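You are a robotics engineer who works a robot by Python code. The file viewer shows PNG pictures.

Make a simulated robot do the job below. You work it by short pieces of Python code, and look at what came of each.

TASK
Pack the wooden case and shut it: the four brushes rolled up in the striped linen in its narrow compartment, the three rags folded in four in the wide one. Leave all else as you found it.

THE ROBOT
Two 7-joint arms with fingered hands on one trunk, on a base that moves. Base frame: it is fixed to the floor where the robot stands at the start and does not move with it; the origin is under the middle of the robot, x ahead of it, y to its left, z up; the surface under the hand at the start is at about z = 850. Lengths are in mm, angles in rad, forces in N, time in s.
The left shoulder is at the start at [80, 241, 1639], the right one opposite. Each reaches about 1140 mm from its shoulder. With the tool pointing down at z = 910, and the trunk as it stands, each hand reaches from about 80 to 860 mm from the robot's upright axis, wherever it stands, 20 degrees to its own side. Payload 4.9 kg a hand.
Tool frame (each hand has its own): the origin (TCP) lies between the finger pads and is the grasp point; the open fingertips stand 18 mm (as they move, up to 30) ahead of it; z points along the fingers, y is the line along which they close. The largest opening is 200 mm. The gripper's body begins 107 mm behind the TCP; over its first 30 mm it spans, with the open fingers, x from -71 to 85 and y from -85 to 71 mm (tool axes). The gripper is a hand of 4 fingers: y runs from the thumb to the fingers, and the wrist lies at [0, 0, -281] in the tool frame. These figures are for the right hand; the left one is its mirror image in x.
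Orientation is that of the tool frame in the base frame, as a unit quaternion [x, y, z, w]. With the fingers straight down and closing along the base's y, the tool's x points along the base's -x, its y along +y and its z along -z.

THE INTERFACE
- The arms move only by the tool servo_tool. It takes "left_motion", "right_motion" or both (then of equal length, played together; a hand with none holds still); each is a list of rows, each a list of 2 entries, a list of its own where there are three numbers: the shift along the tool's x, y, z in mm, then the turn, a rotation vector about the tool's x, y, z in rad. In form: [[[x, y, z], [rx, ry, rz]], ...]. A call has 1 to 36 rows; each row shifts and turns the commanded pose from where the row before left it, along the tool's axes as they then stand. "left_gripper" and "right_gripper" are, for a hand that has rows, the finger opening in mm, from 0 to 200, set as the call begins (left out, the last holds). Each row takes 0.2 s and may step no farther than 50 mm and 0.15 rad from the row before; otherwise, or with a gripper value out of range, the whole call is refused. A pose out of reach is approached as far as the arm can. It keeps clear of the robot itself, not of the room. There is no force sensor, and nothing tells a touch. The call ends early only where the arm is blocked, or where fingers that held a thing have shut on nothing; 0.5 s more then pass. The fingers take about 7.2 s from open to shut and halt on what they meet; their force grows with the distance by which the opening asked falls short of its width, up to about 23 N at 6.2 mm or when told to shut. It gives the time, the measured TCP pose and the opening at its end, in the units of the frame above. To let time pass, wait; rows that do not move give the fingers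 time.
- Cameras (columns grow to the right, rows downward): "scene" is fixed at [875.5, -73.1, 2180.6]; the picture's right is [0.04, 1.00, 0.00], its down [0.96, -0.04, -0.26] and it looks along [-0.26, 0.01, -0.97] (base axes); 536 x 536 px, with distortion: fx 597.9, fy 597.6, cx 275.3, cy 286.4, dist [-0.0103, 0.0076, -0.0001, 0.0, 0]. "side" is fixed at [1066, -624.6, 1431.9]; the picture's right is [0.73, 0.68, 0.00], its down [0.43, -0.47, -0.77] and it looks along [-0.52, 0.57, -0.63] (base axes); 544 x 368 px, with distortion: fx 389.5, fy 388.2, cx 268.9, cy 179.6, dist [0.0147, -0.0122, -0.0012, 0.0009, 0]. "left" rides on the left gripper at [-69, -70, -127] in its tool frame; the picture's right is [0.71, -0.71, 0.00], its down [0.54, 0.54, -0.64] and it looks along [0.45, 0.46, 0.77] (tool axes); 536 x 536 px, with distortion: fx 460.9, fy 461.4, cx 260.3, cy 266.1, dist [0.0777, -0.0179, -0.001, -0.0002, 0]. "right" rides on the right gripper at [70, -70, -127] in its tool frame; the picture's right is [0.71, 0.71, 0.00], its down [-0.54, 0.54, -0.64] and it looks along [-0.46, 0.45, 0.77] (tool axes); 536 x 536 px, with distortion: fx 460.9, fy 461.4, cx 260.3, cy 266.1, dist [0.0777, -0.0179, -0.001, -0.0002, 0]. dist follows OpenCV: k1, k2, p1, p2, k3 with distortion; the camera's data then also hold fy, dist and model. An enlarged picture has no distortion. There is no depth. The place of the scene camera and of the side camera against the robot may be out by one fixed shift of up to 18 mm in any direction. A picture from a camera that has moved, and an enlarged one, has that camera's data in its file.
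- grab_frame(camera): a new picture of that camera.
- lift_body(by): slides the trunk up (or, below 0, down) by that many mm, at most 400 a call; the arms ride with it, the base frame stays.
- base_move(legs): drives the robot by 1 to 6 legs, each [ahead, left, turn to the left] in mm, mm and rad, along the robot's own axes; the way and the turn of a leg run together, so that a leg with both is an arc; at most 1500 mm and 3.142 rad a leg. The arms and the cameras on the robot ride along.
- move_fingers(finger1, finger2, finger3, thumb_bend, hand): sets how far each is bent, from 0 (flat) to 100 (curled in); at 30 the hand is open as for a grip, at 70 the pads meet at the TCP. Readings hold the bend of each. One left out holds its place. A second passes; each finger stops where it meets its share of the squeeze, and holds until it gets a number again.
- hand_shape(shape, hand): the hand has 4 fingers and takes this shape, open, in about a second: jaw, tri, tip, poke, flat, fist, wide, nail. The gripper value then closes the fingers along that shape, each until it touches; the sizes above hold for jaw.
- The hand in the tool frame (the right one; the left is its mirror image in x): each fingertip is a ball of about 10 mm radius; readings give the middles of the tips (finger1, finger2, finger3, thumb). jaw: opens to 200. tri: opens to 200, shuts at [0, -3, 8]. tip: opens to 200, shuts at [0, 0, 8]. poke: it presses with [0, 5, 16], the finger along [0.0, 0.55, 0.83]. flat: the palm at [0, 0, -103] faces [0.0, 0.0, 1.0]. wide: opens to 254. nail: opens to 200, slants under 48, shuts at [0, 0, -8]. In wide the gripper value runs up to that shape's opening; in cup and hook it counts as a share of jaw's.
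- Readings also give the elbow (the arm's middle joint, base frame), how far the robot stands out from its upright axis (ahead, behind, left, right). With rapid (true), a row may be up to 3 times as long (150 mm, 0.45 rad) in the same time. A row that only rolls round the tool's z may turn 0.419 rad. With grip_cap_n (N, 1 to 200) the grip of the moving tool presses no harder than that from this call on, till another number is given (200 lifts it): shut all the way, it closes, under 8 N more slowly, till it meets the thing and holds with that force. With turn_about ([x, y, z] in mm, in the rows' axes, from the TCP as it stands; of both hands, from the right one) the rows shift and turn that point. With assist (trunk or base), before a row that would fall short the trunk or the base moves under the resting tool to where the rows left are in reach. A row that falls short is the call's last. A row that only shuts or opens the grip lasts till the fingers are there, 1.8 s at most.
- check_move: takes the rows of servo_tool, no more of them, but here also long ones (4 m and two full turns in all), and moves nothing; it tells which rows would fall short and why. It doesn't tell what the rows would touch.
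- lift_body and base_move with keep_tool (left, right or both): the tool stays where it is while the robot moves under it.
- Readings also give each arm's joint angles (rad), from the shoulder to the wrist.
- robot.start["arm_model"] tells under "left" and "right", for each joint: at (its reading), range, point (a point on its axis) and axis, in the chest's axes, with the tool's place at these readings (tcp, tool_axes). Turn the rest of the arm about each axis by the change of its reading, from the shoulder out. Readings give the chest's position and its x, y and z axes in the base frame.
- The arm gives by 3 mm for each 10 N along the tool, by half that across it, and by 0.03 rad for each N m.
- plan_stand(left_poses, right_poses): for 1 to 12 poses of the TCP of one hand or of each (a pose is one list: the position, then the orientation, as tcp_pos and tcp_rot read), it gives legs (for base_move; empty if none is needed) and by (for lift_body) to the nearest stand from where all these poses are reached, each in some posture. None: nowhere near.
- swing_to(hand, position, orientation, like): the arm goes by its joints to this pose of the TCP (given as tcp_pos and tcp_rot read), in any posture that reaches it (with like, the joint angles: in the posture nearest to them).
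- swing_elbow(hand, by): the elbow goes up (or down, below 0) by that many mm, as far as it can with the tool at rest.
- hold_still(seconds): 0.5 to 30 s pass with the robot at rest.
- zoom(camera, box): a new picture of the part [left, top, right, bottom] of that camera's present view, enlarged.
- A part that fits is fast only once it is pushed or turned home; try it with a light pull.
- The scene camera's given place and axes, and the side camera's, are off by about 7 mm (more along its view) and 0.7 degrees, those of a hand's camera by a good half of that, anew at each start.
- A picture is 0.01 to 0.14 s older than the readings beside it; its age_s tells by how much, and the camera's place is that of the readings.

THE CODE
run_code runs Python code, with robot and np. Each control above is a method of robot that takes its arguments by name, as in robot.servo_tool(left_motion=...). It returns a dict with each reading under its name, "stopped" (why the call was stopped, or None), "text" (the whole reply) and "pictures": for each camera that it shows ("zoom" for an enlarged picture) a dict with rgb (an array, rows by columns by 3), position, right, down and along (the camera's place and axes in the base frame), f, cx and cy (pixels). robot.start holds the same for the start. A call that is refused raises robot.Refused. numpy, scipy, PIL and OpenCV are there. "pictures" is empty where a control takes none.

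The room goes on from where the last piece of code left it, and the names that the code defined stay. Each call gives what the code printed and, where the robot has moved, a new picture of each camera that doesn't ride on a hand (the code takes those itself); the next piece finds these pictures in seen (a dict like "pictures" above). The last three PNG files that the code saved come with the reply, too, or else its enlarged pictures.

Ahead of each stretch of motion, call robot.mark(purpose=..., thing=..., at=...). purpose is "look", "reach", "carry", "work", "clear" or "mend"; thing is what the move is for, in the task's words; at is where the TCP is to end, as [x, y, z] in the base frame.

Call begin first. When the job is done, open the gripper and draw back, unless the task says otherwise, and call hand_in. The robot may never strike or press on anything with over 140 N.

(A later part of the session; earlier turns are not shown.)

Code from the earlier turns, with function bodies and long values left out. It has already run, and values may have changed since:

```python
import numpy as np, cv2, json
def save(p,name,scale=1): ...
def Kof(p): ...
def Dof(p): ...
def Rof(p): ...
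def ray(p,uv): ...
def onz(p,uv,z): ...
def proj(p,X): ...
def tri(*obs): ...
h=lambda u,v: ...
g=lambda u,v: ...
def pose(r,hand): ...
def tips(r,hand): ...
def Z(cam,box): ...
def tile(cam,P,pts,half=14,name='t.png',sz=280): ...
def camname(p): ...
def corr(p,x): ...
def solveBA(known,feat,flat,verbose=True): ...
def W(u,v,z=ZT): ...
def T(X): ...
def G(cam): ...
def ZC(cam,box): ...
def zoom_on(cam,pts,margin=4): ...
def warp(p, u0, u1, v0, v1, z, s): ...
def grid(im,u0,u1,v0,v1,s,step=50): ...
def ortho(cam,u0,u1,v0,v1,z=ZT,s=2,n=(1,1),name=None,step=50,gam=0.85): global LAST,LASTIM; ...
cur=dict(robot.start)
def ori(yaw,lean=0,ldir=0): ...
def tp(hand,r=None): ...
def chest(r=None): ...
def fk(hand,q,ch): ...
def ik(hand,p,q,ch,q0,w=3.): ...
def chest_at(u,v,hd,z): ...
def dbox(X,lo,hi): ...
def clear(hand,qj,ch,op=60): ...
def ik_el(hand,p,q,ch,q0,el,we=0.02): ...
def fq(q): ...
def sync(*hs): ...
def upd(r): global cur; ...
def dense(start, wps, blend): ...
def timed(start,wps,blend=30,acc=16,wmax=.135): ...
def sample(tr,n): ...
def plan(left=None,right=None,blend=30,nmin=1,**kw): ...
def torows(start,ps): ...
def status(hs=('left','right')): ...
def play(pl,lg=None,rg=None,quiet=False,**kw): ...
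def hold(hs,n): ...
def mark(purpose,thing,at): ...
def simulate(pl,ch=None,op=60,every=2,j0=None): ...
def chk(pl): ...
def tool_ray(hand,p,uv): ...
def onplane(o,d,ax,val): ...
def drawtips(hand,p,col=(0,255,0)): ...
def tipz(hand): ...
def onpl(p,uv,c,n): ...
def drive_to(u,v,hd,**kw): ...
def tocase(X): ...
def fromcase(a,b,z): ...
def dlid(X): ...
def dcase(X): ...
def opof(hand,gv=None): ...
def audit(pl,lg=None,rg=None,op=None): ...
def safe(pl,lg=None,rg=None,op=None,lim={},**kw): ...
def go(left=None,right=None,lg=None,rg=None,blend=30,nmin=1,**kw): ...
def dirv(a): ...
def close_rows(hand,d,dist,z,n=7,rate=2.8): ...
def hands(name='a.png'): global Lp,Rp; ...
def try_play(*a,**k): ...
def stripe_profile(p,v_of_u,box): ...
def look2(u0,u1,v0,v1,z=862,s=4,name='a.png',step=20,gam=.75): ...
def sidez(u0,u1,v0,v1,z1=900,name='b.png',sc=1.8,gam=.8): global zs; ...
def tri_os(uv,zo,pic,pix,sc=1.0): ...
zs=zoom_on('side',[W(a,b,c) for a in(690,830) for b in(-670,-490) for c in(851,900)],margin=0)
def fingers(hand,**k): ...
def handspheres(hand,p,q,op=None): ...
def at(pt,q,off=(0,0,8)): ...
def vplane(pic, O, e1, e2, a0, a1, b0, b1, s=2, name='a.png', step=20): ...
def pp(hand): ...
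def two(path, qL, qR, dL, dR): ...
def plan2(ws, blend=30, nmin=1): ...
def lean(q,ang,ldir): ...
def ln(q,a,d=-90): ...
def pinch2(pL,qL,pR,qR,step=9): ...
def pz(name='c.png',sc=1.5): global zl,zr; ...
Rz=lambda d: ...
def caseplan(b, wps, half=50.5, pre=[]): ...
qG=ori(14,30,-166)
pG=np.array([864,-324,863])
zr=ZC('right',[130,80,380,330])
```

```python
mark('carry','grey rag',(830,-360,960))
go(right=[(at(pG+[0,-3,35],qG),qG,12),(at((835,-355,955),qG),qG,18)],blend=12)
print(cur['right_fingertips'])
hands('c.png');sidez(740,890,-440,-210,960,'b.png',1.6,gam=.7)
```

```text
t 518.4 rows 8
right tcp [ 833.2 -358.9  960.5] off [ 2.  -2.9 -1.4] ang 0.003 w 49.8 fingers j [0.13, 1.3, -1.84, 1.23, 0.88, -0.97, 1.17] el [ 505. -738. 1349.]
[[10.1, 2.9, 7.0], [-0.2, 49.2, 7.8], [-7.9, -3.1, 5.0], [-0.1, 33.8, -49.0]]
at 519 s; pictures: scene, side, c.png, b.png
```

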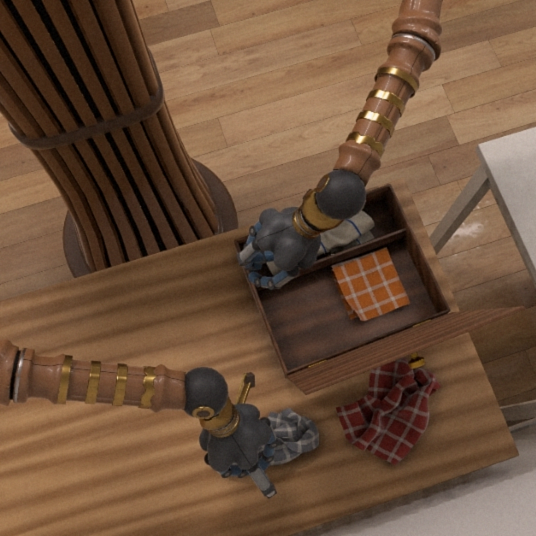

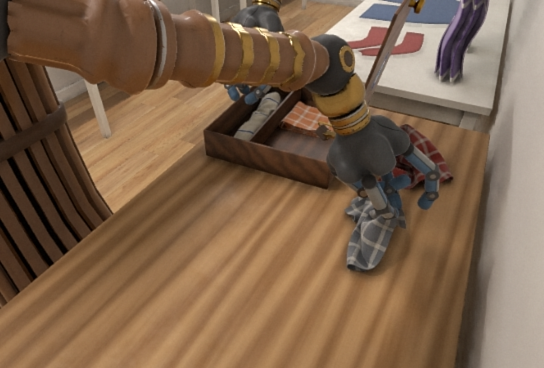

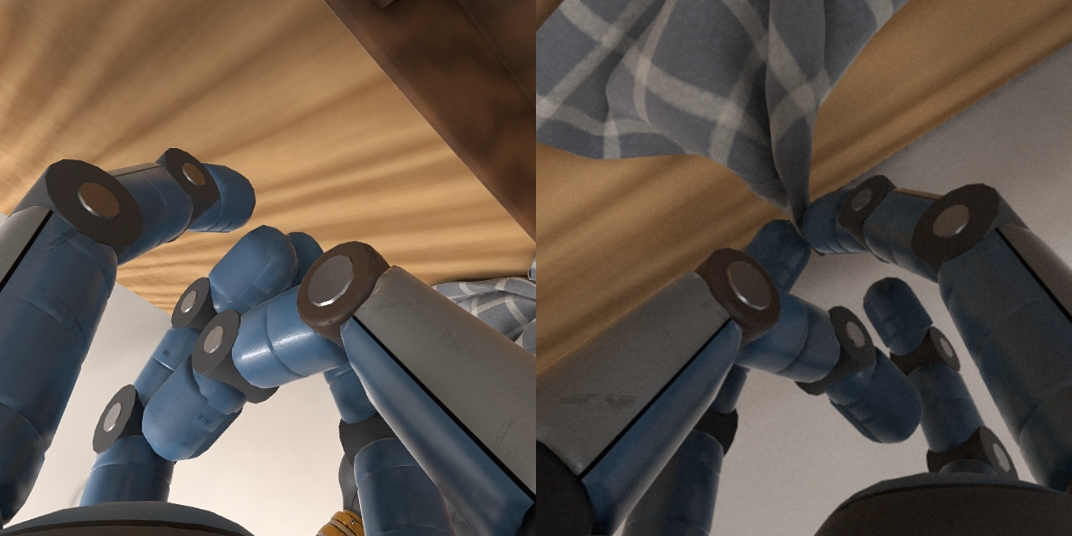

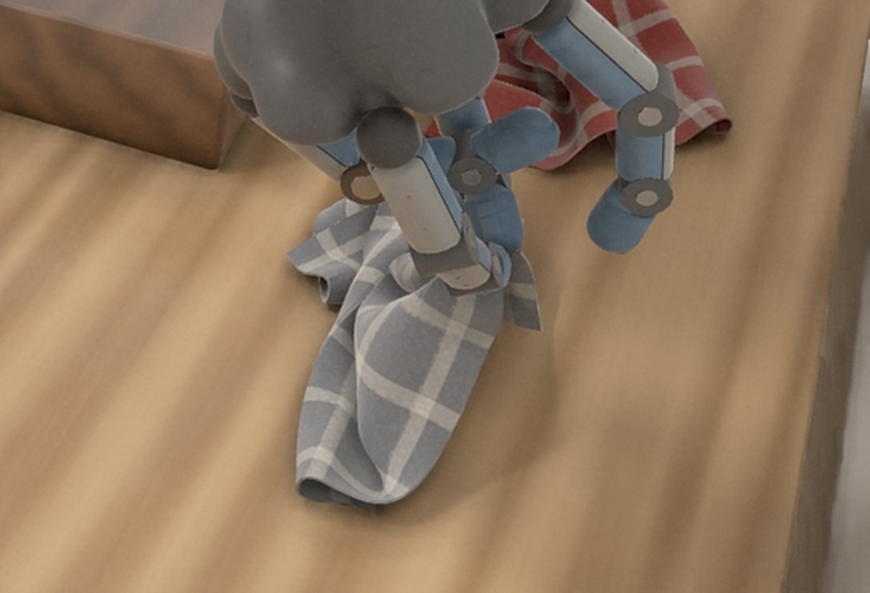

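```python
qH=ori(30,28,-135)
pl=plan(right=[(at((770,-450,1060),qG),qG,35),(at((570,-530,1195),qH),qH,32)],blend=60)
print(audit(pl));mark('carry','grey rag',pl['right'][-1][0]);safe(pl)
print(cur['right_fingertips'])
hands('c.png');sidez(470,670,-630,-430,1200,'b.png',1.8,gam=.7)
ortho('scene',440,720,-660,-380,z=950,s=3.3,name='a.png',step=20,gam=.7)
```

```text
{'right': {'lid': 67, 'case': 131, 'table': 106, 'wall': 125, 'ik': 0, 'j': [0.86, 1.63, -1.68, 2.35, 1.18, -1.09, 1.07]}, 'hands': 161}
t 522.8 rows 14
right tcp [ 568.1 -534.6 1200.7] off [ 0.7 -1.9 -1.4] ang 0.006 w 50.4 fingers j [0.86, 1.62, -1.68, 2.36, 1.17, -1.1, 1.09] el [  400. -1035.  1500.]
[[10.4, 1.2, 6.1], [-0.2, 49.2, 7.8], [-8.8, -2.2, 6.6], [-0.1, 34.6, -48.8]]
at 524 s; pictures: scene, side, c.png, b.png, a.png
```

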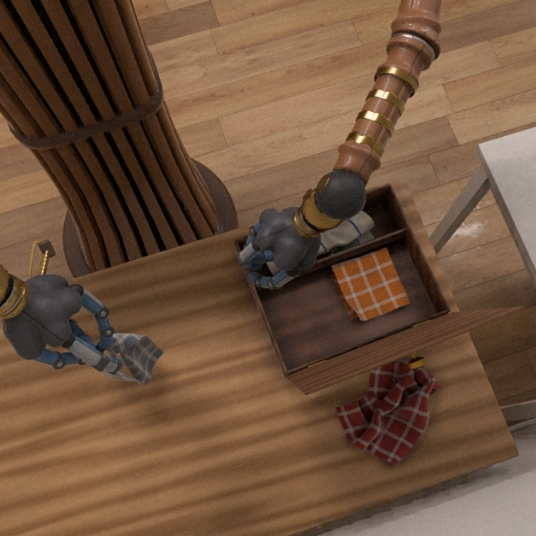

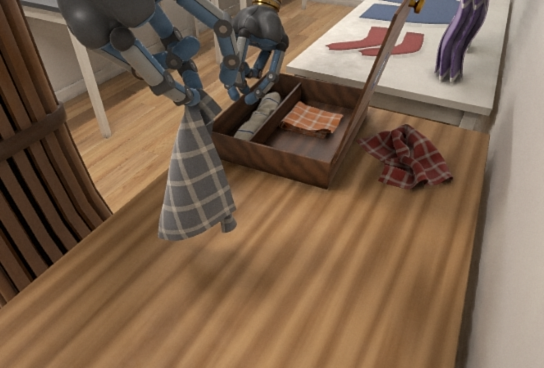

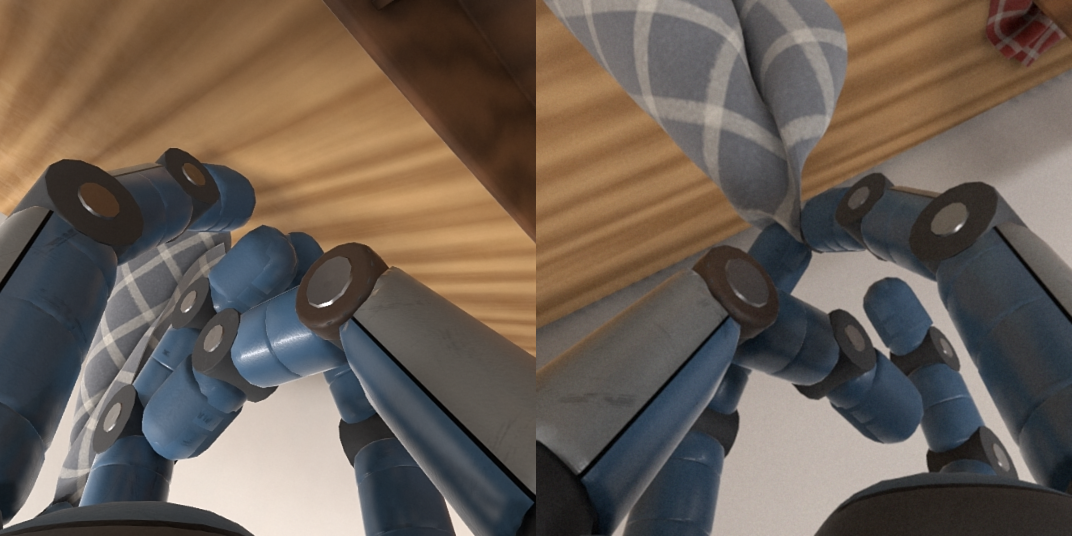

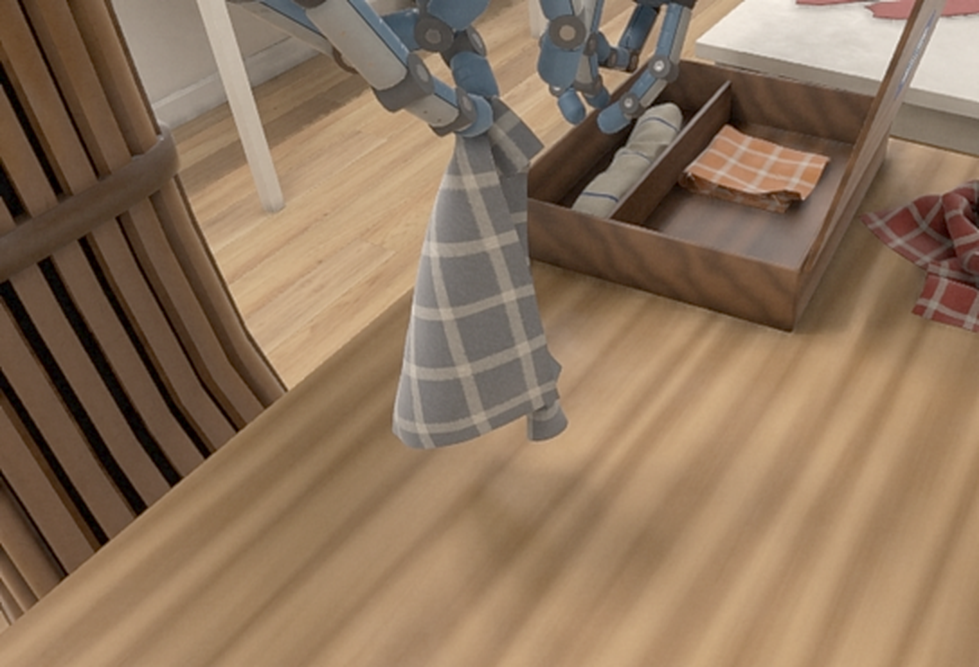

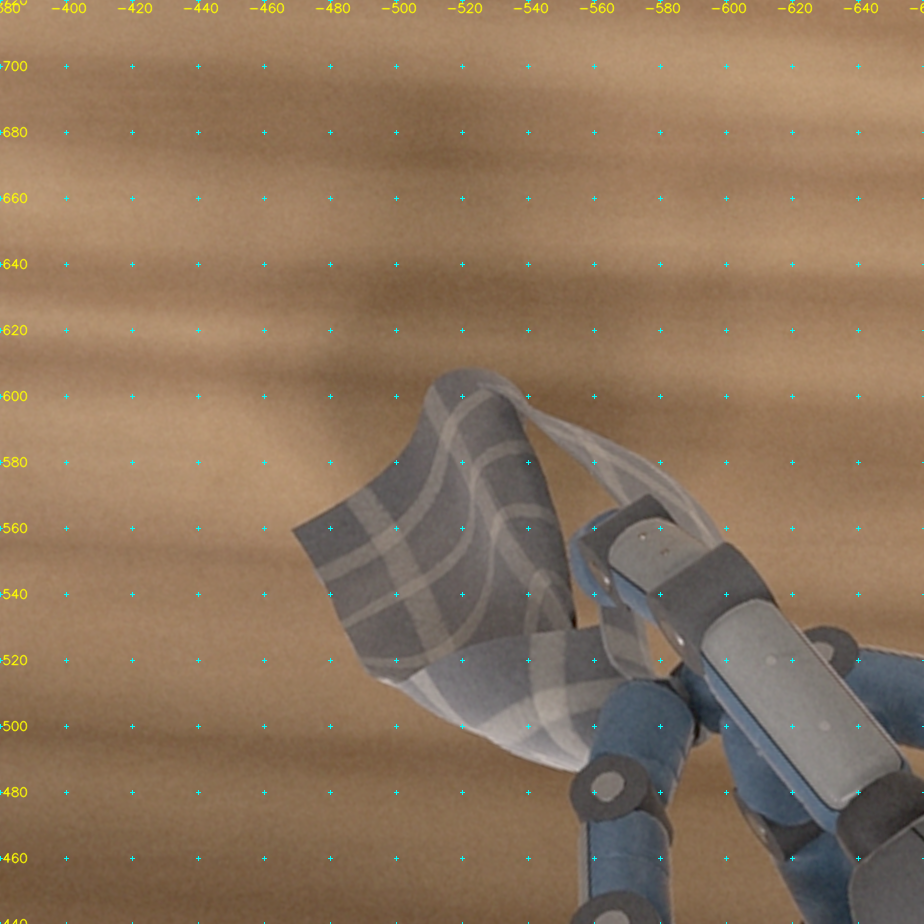

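```python
zs=zoom_on('side',[W(a,b,c) for a in(520,620) for b in(-590,-470) for c in(880,1080)],margin=0);save((255*(zs['rgb']/255.)**.7).astype(np.uint8),'b.png',1.9)
zl=ZC('left',[30,200,290,520]);save((255*(zl['rgb']/255.)**.7).astype(np.uint8),'a.png',1.9)
zr=ZC('right',[0,0,330,260]);save((255*(zr['rgb']/255.)**.6).astype(np.uint8),'c.png',1.6)
print(T(zl['position']),T(zr['position']))
```

```text
[ 402.7 -112.  1104.7] [ 431.8 -547.9 1289.7]
at 528 s; pictures: b.png, a.png, c.png
```

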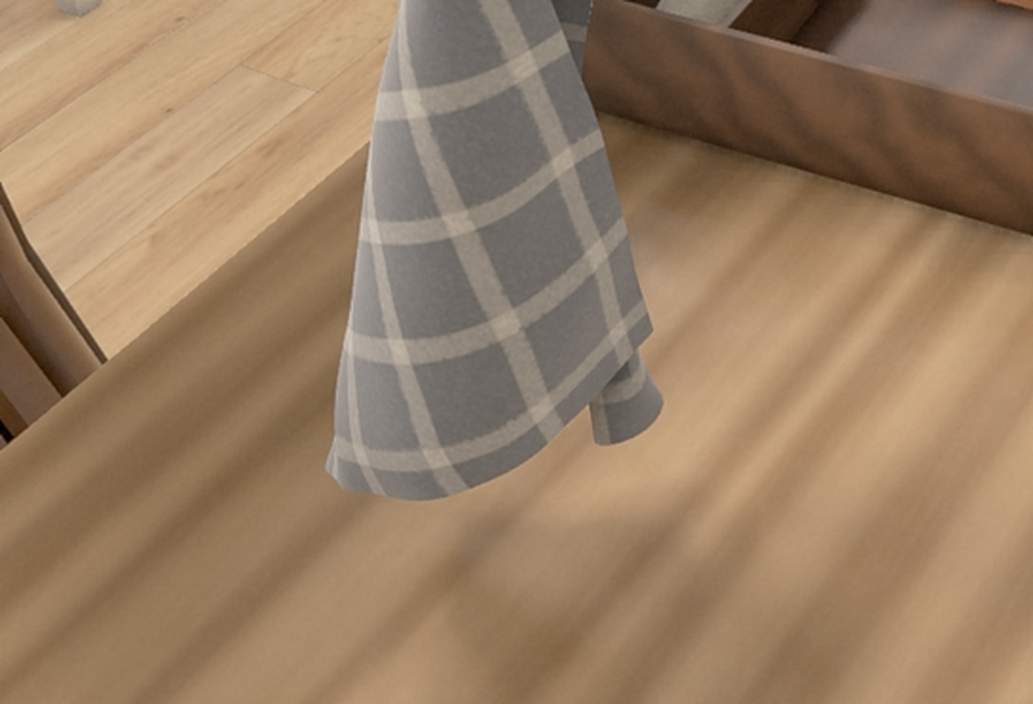

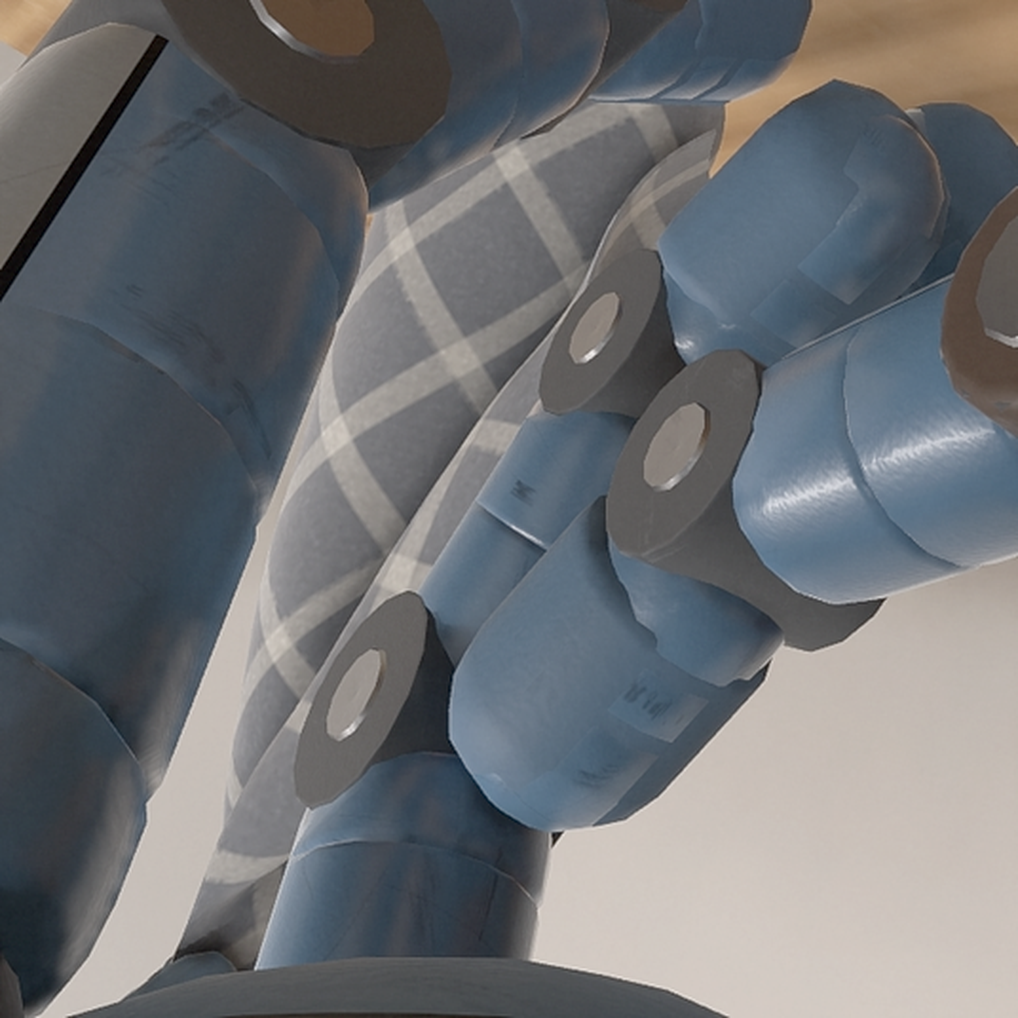

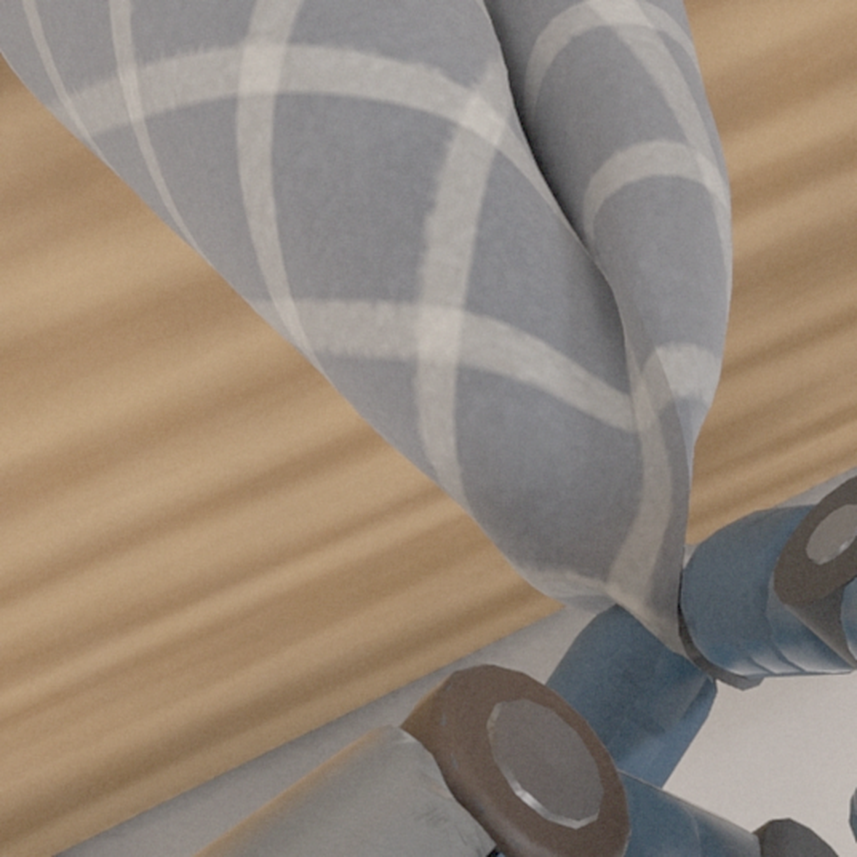

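```python
P=pp('right');print(P)
for nm,uv,px in [('roll',(608,-522),(662,400)),('roll2',(605,-530),(600,443)),('C2a',(603,-527),(652,330)),('C2b',(598,-538),(652,330)),('botleft',(555,-597),(328,468))]:
    X,e=tri_os(uv,950,zs,px,1.9);print(nm,X,e,np.linalg.norm(X-P).round())
for nm,px in dict(C2=(652,330),s11=(617,335),s12=(598,262),s21=(541,413),s22=(508,325),rl=(662,400),rl2=(600,443)).items():
    print(nm,[(T(onz(zs,(px[0]/1.9,px[1]/1.9),z)).round(0),round(np.linalg.norm(T(onz(zs,(px[0]/1.9,px[1]/1.9),z))-P))) for z in (900,940,960,980,1000)])
zc=zoom_on('scene',[W(a,b,950) for a in(500,620) for b in(-610,-455)],margin=0);save((255*(zc['rgb']/255.)**.6).astype(np.uint8),'a.png',1.9)
```

```text
[ 569.4 -532.  1195. ]
roll [ 610.2 -519.5  964.9] [0.4, 0.4] 234.0
roll2 [ 598.3 -533.2  948. ] [6.7, 6.7] 249.0
C2a [ 609.6 -519.1  998.4] [1.9, 1.9] 201.0
C2b [ 610.  -526.6 1006.2] [2.2, 2.2] 193.0
botleft [ 545.9 -600.3  973.3] [15.8, 15.8] 233.0
C2 [(array([ 550., -432.,  900.]), 312), (array([ 573., -468.,  940.]), 263), (array([ 585., -485.,  960.]), 240), (array([ 597., -503.,  980.]), 219), (array([ 609., -521., 1000.]), 199)]
s11 [(array([ 538., -441.,  900.]), 310), (array([ 562., -476.,  940.]), 261), (array([ 575., -494.,  960.]), 238), (array([ 587., -511.,  980.]), 217), (array([ 599., -528., 1000.]), 197)]
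s12 [(array([ 505., -405.,  900.]), 328), (array([ 532., -442.,  940.]), 273), (array([ 546., -461.,  960.]), 247), (array([ 559., -480.,  980.]), 221), (array([ 573., -499., 1000.]), 198)]
s21 [(array([ 534., -495.,  900.]), 299), (array([ 559., -525.,  940.]), 255), (array([ 571., -541.,  960.]), 235), (array([ 584., -556.,  980.]), 217), (array([ 596., -571., 1000.]), 201)]
s22 [(array([ 493., -457.,  900.]), 314), (array([ 521., -491.,  940.]), 263), (array([ 535., -508.,  960.]), 239), (array([ 549., -524.,  980.]), 216), (array([ 563., -541., 1000.]), 195)]
rl [(array([ 575., -466.,  900.]), 302), (array([ 596., -499.,  940.]), 258), (array([ 607., -516.,  960.]), 239), (array([ 618., -532.,  980.]), 220), (array([ 629., -548., 1000.]), 204)]
rl2 [(array([ 565., -498.,  900.]), 297), (array([ 587., -528.,  940.]), 256), (array([ 598., -544.,  960.]), 237), (array([ 609., -559.,  980.]), 220), (array([ 621., -574., 1000.]), 206)]
at 531 s; pictures: a.png
```

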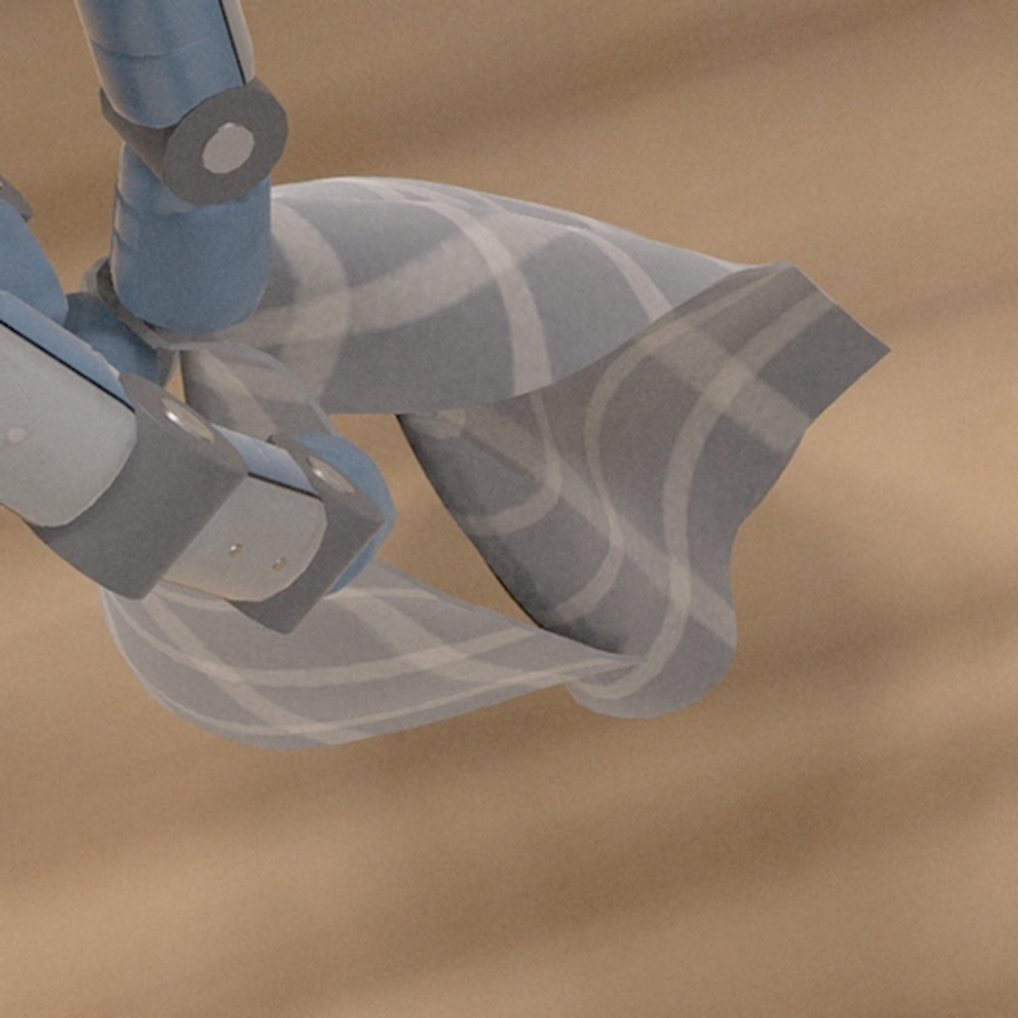

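```python
fingers('left',finger1=62,finger3=62,finger2=54)
qK=ori(-46,58,134)
pK=np.array([515,-422,995.])
pl=plan(left=[(at(pK,qK),qK,35)])
print(audit(pl));mark('reach','grey rag',(562,-475,965));safe(pl)
hands('c.png')
zl=ZC('left',[60,40,460,440]);save((255*(zl['rgb']/255.)**.7).astype(np.uint8),'a.png',1.9)
zc=zoom_on('scene',[W(a,b,950) for a in(500,620) for b in(-560,-425)],margin=0);save((255*(zc['rgb']/255.)**.6).astype(np.uint8),'b.png',1.9)
```

```text
left 532.6 [[-30.3, 0.1, 8.4], [-1.3, 25.8, 3.2], [29.4, -0.3, 7.7], [-0.3, 33.3, -50.1]] [62.0, 65.0, 62.0, 100.0] None
{'left': {'lid': 152, 'case': 94, 'table': 135, 'wall': 457, 'ik': 0, 'j': [1.86, 0.69, -2.39, 2.3, 0.54, -0.73, -0.1]}, 'hands': 144}
t 535.5 rows 9
left tcp [ 510.9 -417.8  998.5] off [ 0.6 -0.7 -0.7] ang 0.005 w 57.8 fingers j [1.75, 0.77, -2.37, 2.3, 0.47, -0.66, 0.05] el [  50.   48. 1139.]
at 535 s; pictures: scene, side, c.png, a.png, b.png
```

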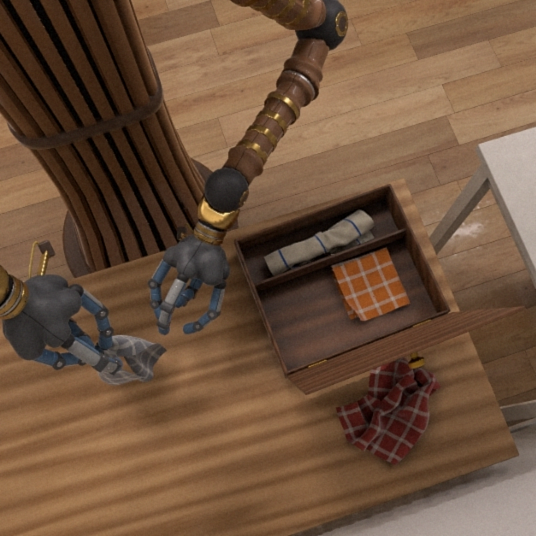

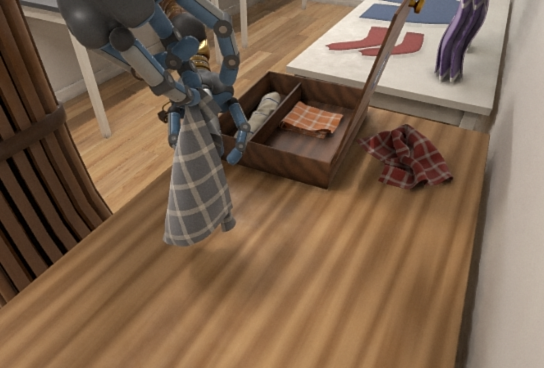

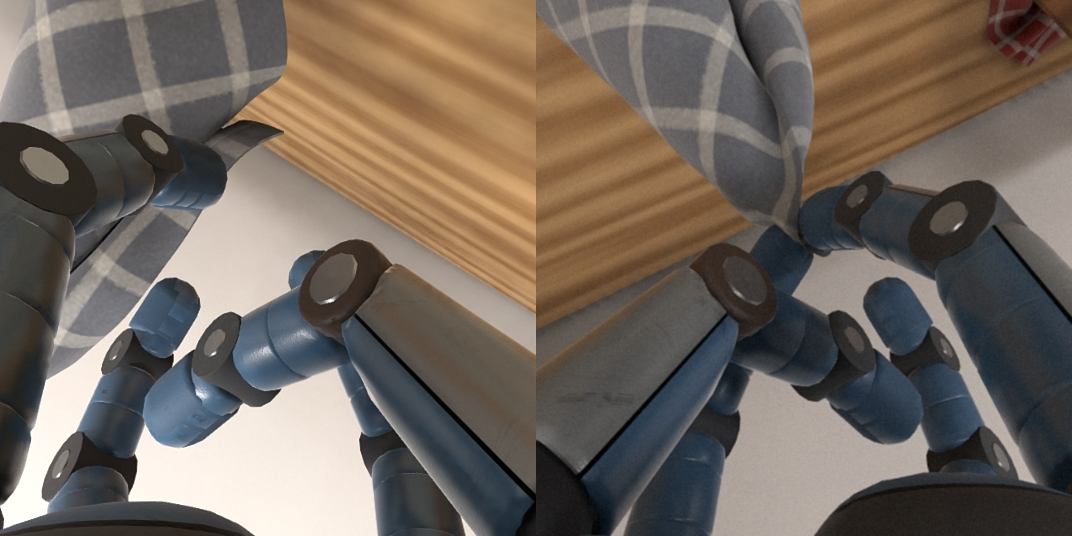

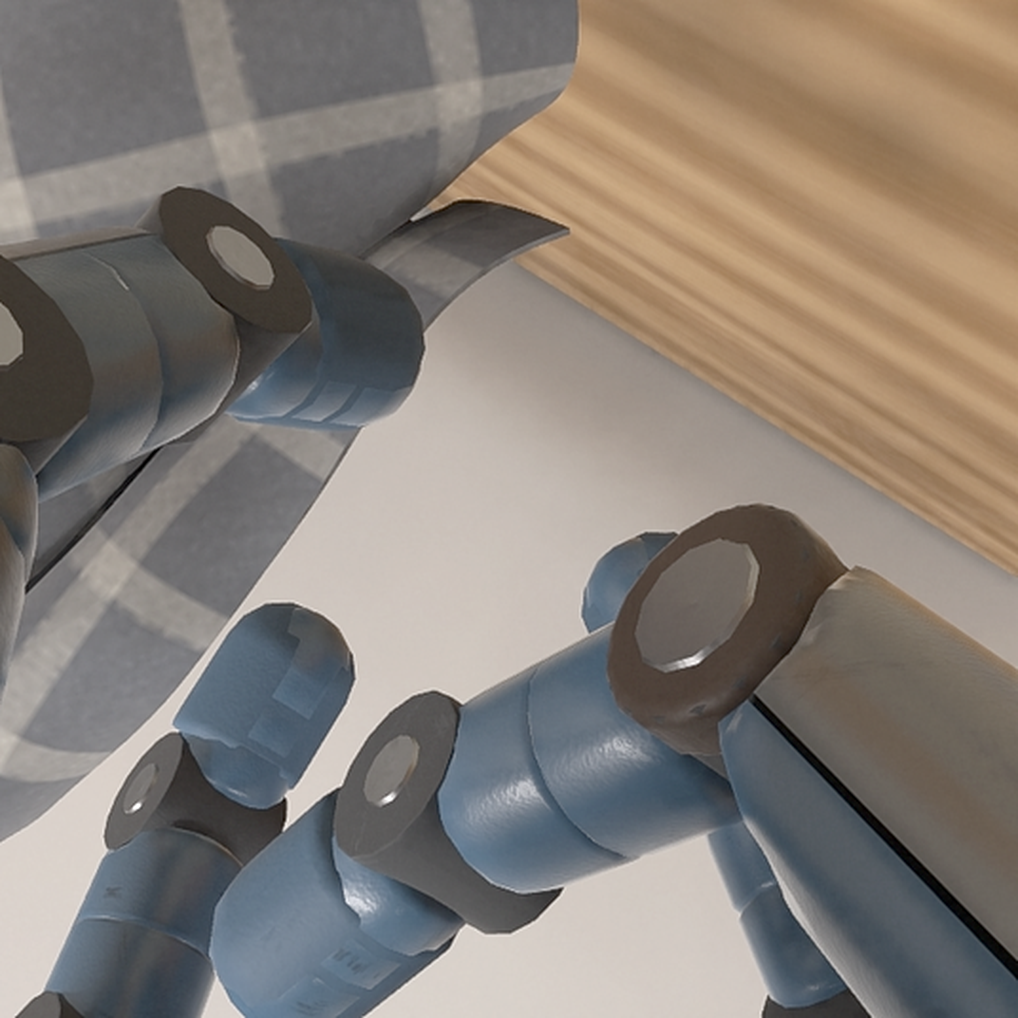

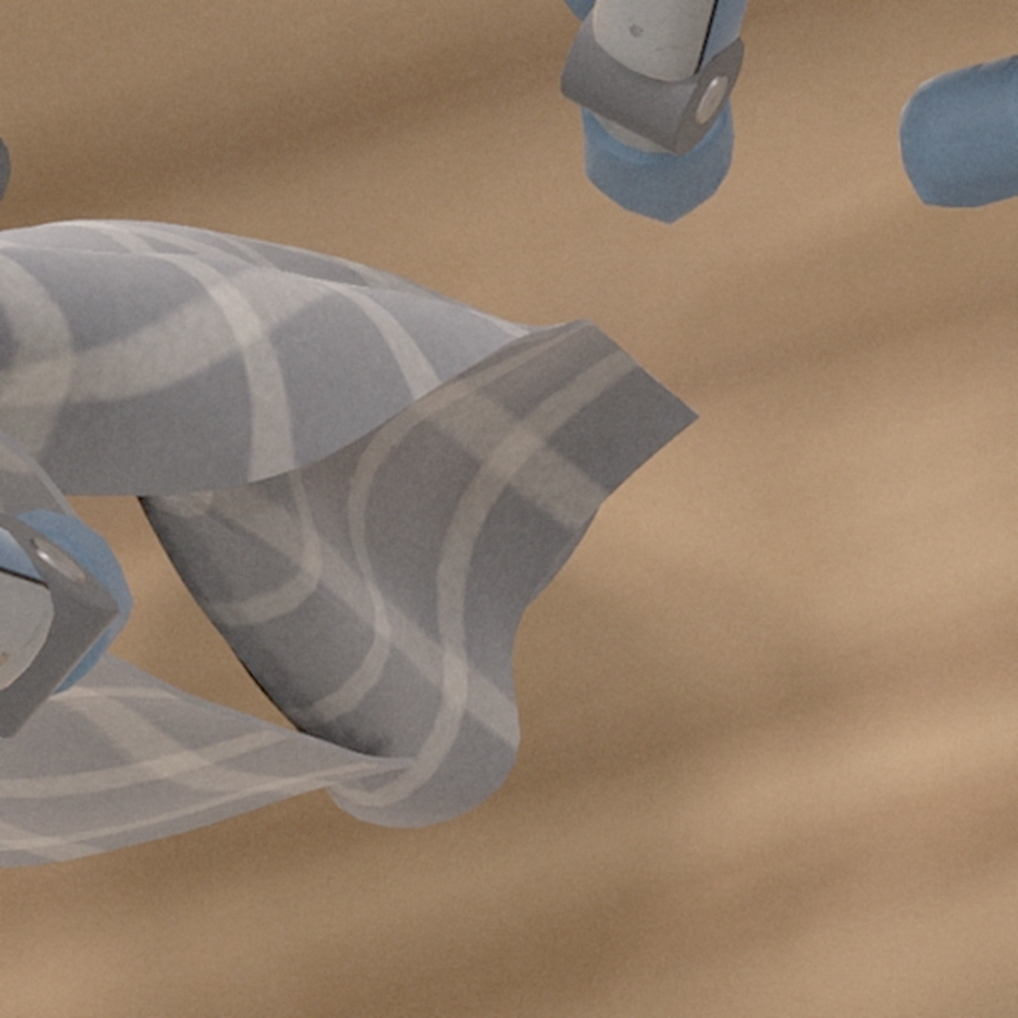

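```python
def t2(a,pa,b,pb,sa=1.9,sb=1.9):
    X,e=tri((a,(pa[0]/sa,pa[1]/sa)),(b,(pb[0]/sb,pb[1]/sb)));return T(X).round(1),e
print(t2(zl,(570,232),zc,(698,415)))
for pl_ in [(470,202),(440,210),(500,204)]:
  for pc in [(590,510),(560,565),(525,610)]: print(pl_,pc,t2(zl,pl_,zc,pc))
for pl_ in [(500,265),(450,305),(425,335)]:
  for pc in [(635,365),(585,322)]: print(pl_,pc,t2(zl,pl_,zc,pc))
zl2=ZC('left',[180,70,320,210]);save((255*(zl2['rgb']/255.)**.7).astype(np.uint8),'a.png',1.6)
zc2=zoom_on('scene',[W(a,b,950) for a in(500,620) for b in(-560,-425)],margin=0);save((255*(zc2['rgb']/255.)**.6).astype(np.uint8),'b.png',1.9)
```

```text
(array([ 556. , -459.6,  947.2]), [0.2, 0.2])
(470, 202) (590, 510) (array([ 564.4, -482.2,  949.5]), [2.4, 2.4])
(470, 202) (560, 565) (array([ 571.6, -488.2,  947.5]), [1.0, 1.0])
(470, 202) (525, 610) (array([ 577.4, -494. ,  946. ]), [0.9, 0.9])
(440, 210) (590, 510) (array([ 564. , -483.6,  953.8]), [4.7, 4.7])
(440, 210) (560, 565) (array([ 571.2, -489.7,  952. ]), [3.4, 3.4])
(440, 210) (525, 610) (array([ 577.1, -495.5,  950.6]), [1.6, 1.6])
(500, 204) (590, 510) (array([ 565.2, -480.2,  946.7]), [0.3, 0.3])
(500, 204) (560, 565) (array([ 572.4, -486.1,  944.7]), [1.8, 1.8])
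(500, 204) (525, 610) (array([ 578.3, -491.8,  943.1]), [3.8, 3.8])
(500, 265) (635, 365) (array([ 548.5, -464.2,  961.2]), [1.3, 1.3])
(500, 265) (585, 322) (array([ 541.9, -465.5,  963.3]), [5.7, 5.7])
(450, 305) (635, 365) (array([ 549.6, -465.1,  971.5]), [1.3, 1.3])
(450, 305) (585, 322) (array([ 543.1, -466.5,  973.4]), [3.2, 3.2])
(425, 335) (635, 365) (array([ 550.6, -465.1,  978.2]), [2.2, 2.2])
(425, 335) (585, 322) (array([ 544.1, -466.5,  979.9]), [2.3, 2.3])
at 535 s; pictures: a.png, b.png
```

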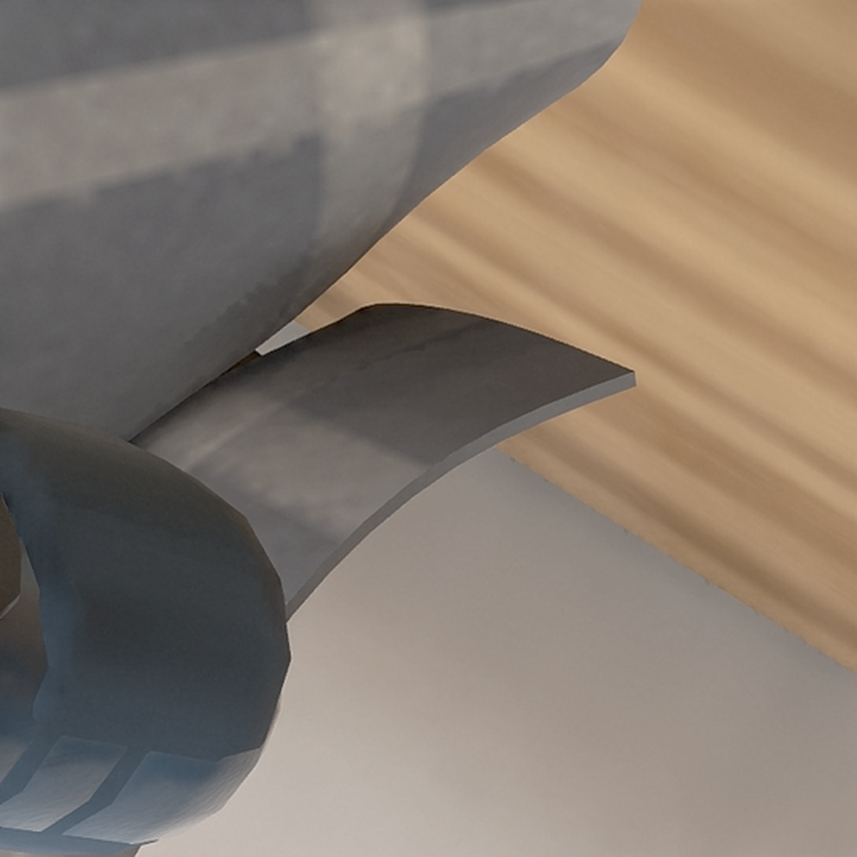

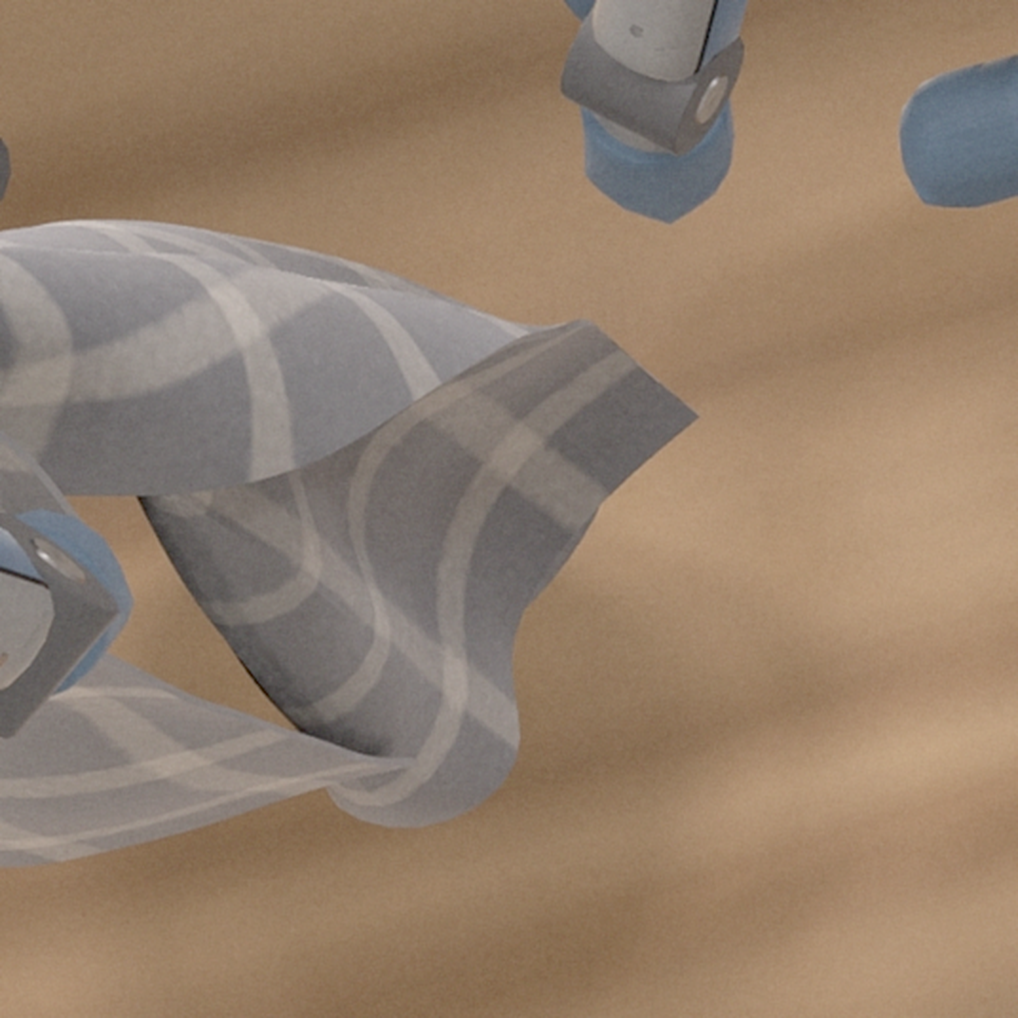

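```python
for pl_ in [(578,30),(568,95),(510,135),(430,200)]:
  for pc in [(530,330),(470,303),(380,270)]: print(pl_,pc,t2(zl,pl_,zc,pc))
for pl_ in [(462,85),(235,165),(10,225),(175,500),(105,555)]:
    o,d=ray(zl,(pl_[0]/1.9,pl_[1]/1.9));print(pl_,[T(o+d*s).round(0) for s in (150,180,210)])
```

```text
(578, 30) (530, 330) (array([ 532.6, -477.8,  924.6]), [7.8, 7.8])
(578, 30) (470, 303) (array([ 528.2, -480.9,  926.9]), [12.9, 12.9])
(578, 30) (380, 270) (array([ 522.6, -486. ,  930.1]), [20.5, 20.5])
(568, 95) (530, 330) (array([ 535.4, -475.1,  934.2]), [9.2, 9.2])
(568, 95) (470, 303) (array([ 530.9, -478.1,  936.5]), [14.3, 14.3])
(568, 95) (380, 270) (array([ 525.3, -483.2,  939.5]), [21.8, 21.8])
(510, 135) (530, 330) (array([ 536.4, -476.5,  944.7]), [6.1, 6.1])
(510, 135) (470, 303) (array([ 532.1, -479.6,  946.6]), [11.2, 11.2])
(510, 135) (380, 270) (array([ 526.7, -484.8,  949.4]), [18.7, 18.7])
(430, 200) (530, 330) (array([ 538.1, -477.9,  960.7]), [2.0, 2.0])
(430, 200) (470, 303) (array([ 534. , -481.1,  962.4]), [7.1, 7.1])
(430, 200) (380, 270) (array([ 528.8, -486.3,  964.8]), [14.6, 14.6])
(462, 85) [array([ 479., -443.,  963.]), array([ 502., -459.,  954.]), array([ 526., -476.,  945.])]
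(235, 165) [array([ 474., -458.,  986.]), array([ 497., -477.,  982.]), array([ 519., -497.,  978.])]
(10, 225) [array([ 465., -470., 1007.]), array([ 486., -492., 1007.]), array([ 506., -513., 1007.])]
(175, 500) [array([ 485., -445., 1022.]), array([ 510., -461., 1025.]), array([ 535., -478., 1028.])]
(105, 555) [array([ 483., -446., 1032.]), array([ 507., -463., 1037.]), array([ 531., -480., 1042.])]
at 535 s; pictures: none, as the robot has not moved
```

```python
zlA=zl
fingers('left',finger1=66,finger3=62,finger2=85)
qK=ori(-84,68,96)
ax=qK.apply([0,0,-1.]);pK=np.array([555,-476,960.])
pl=plan(left=[(at(pK+35*ax,qK),qK,14)],nmin=8)
print(audit(pl));safe(pl);print(tipz('left'))
hands('c.png')
zl=ZC('left',[60,40,400,380]);save((255*(zl['rgb']/255.)**.7).astype(np.uint8),'a.png',1.9)
zc=zoom_on('scene',[W(a,b,950) for a in(500,620) for b in(-560,-425)],margin=0);save((255*(zc['rgb']/255.)**.6).astype(np.uint8),'b.png',1.9)
```

```text
left 536.7 [[-19.9, -0.1, 7.9], [-0.6, 18.2, -0.5], [29.4, -0.3, 7.7], [-0.1, 34.6, -49.9]] [66.0, 70.0, 62.0, 100.0] None
{'left': {'lid': 102, 'case': 41, 'table': 89, 'wall': 383, 'ik': 0, 'j': [0.76, 1.49, -2.52, 1.78, 0.78, 0.53, 0.26]}, 'hands': 149}
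t 538.9 rows 8
left tcp [ 551.9 -436.6  975.4] off [ 1.1 -0.3 -0.7] ang 0.003 w 56.5 fingers j [0.78, 1.49, -2.51, 1.8, 0.76, 0.52, 0.26] el [ 406.   50. 1410.]
[[ 532.9 -446.   972.4]
 [ 550.9 -427.3  977.4]
 [ 581.9 -440.6  972.3]
 [ 549.  -400.9 1024.9]]
at 539 s; pictures: scene, side, c.png, a.png, b.png
```

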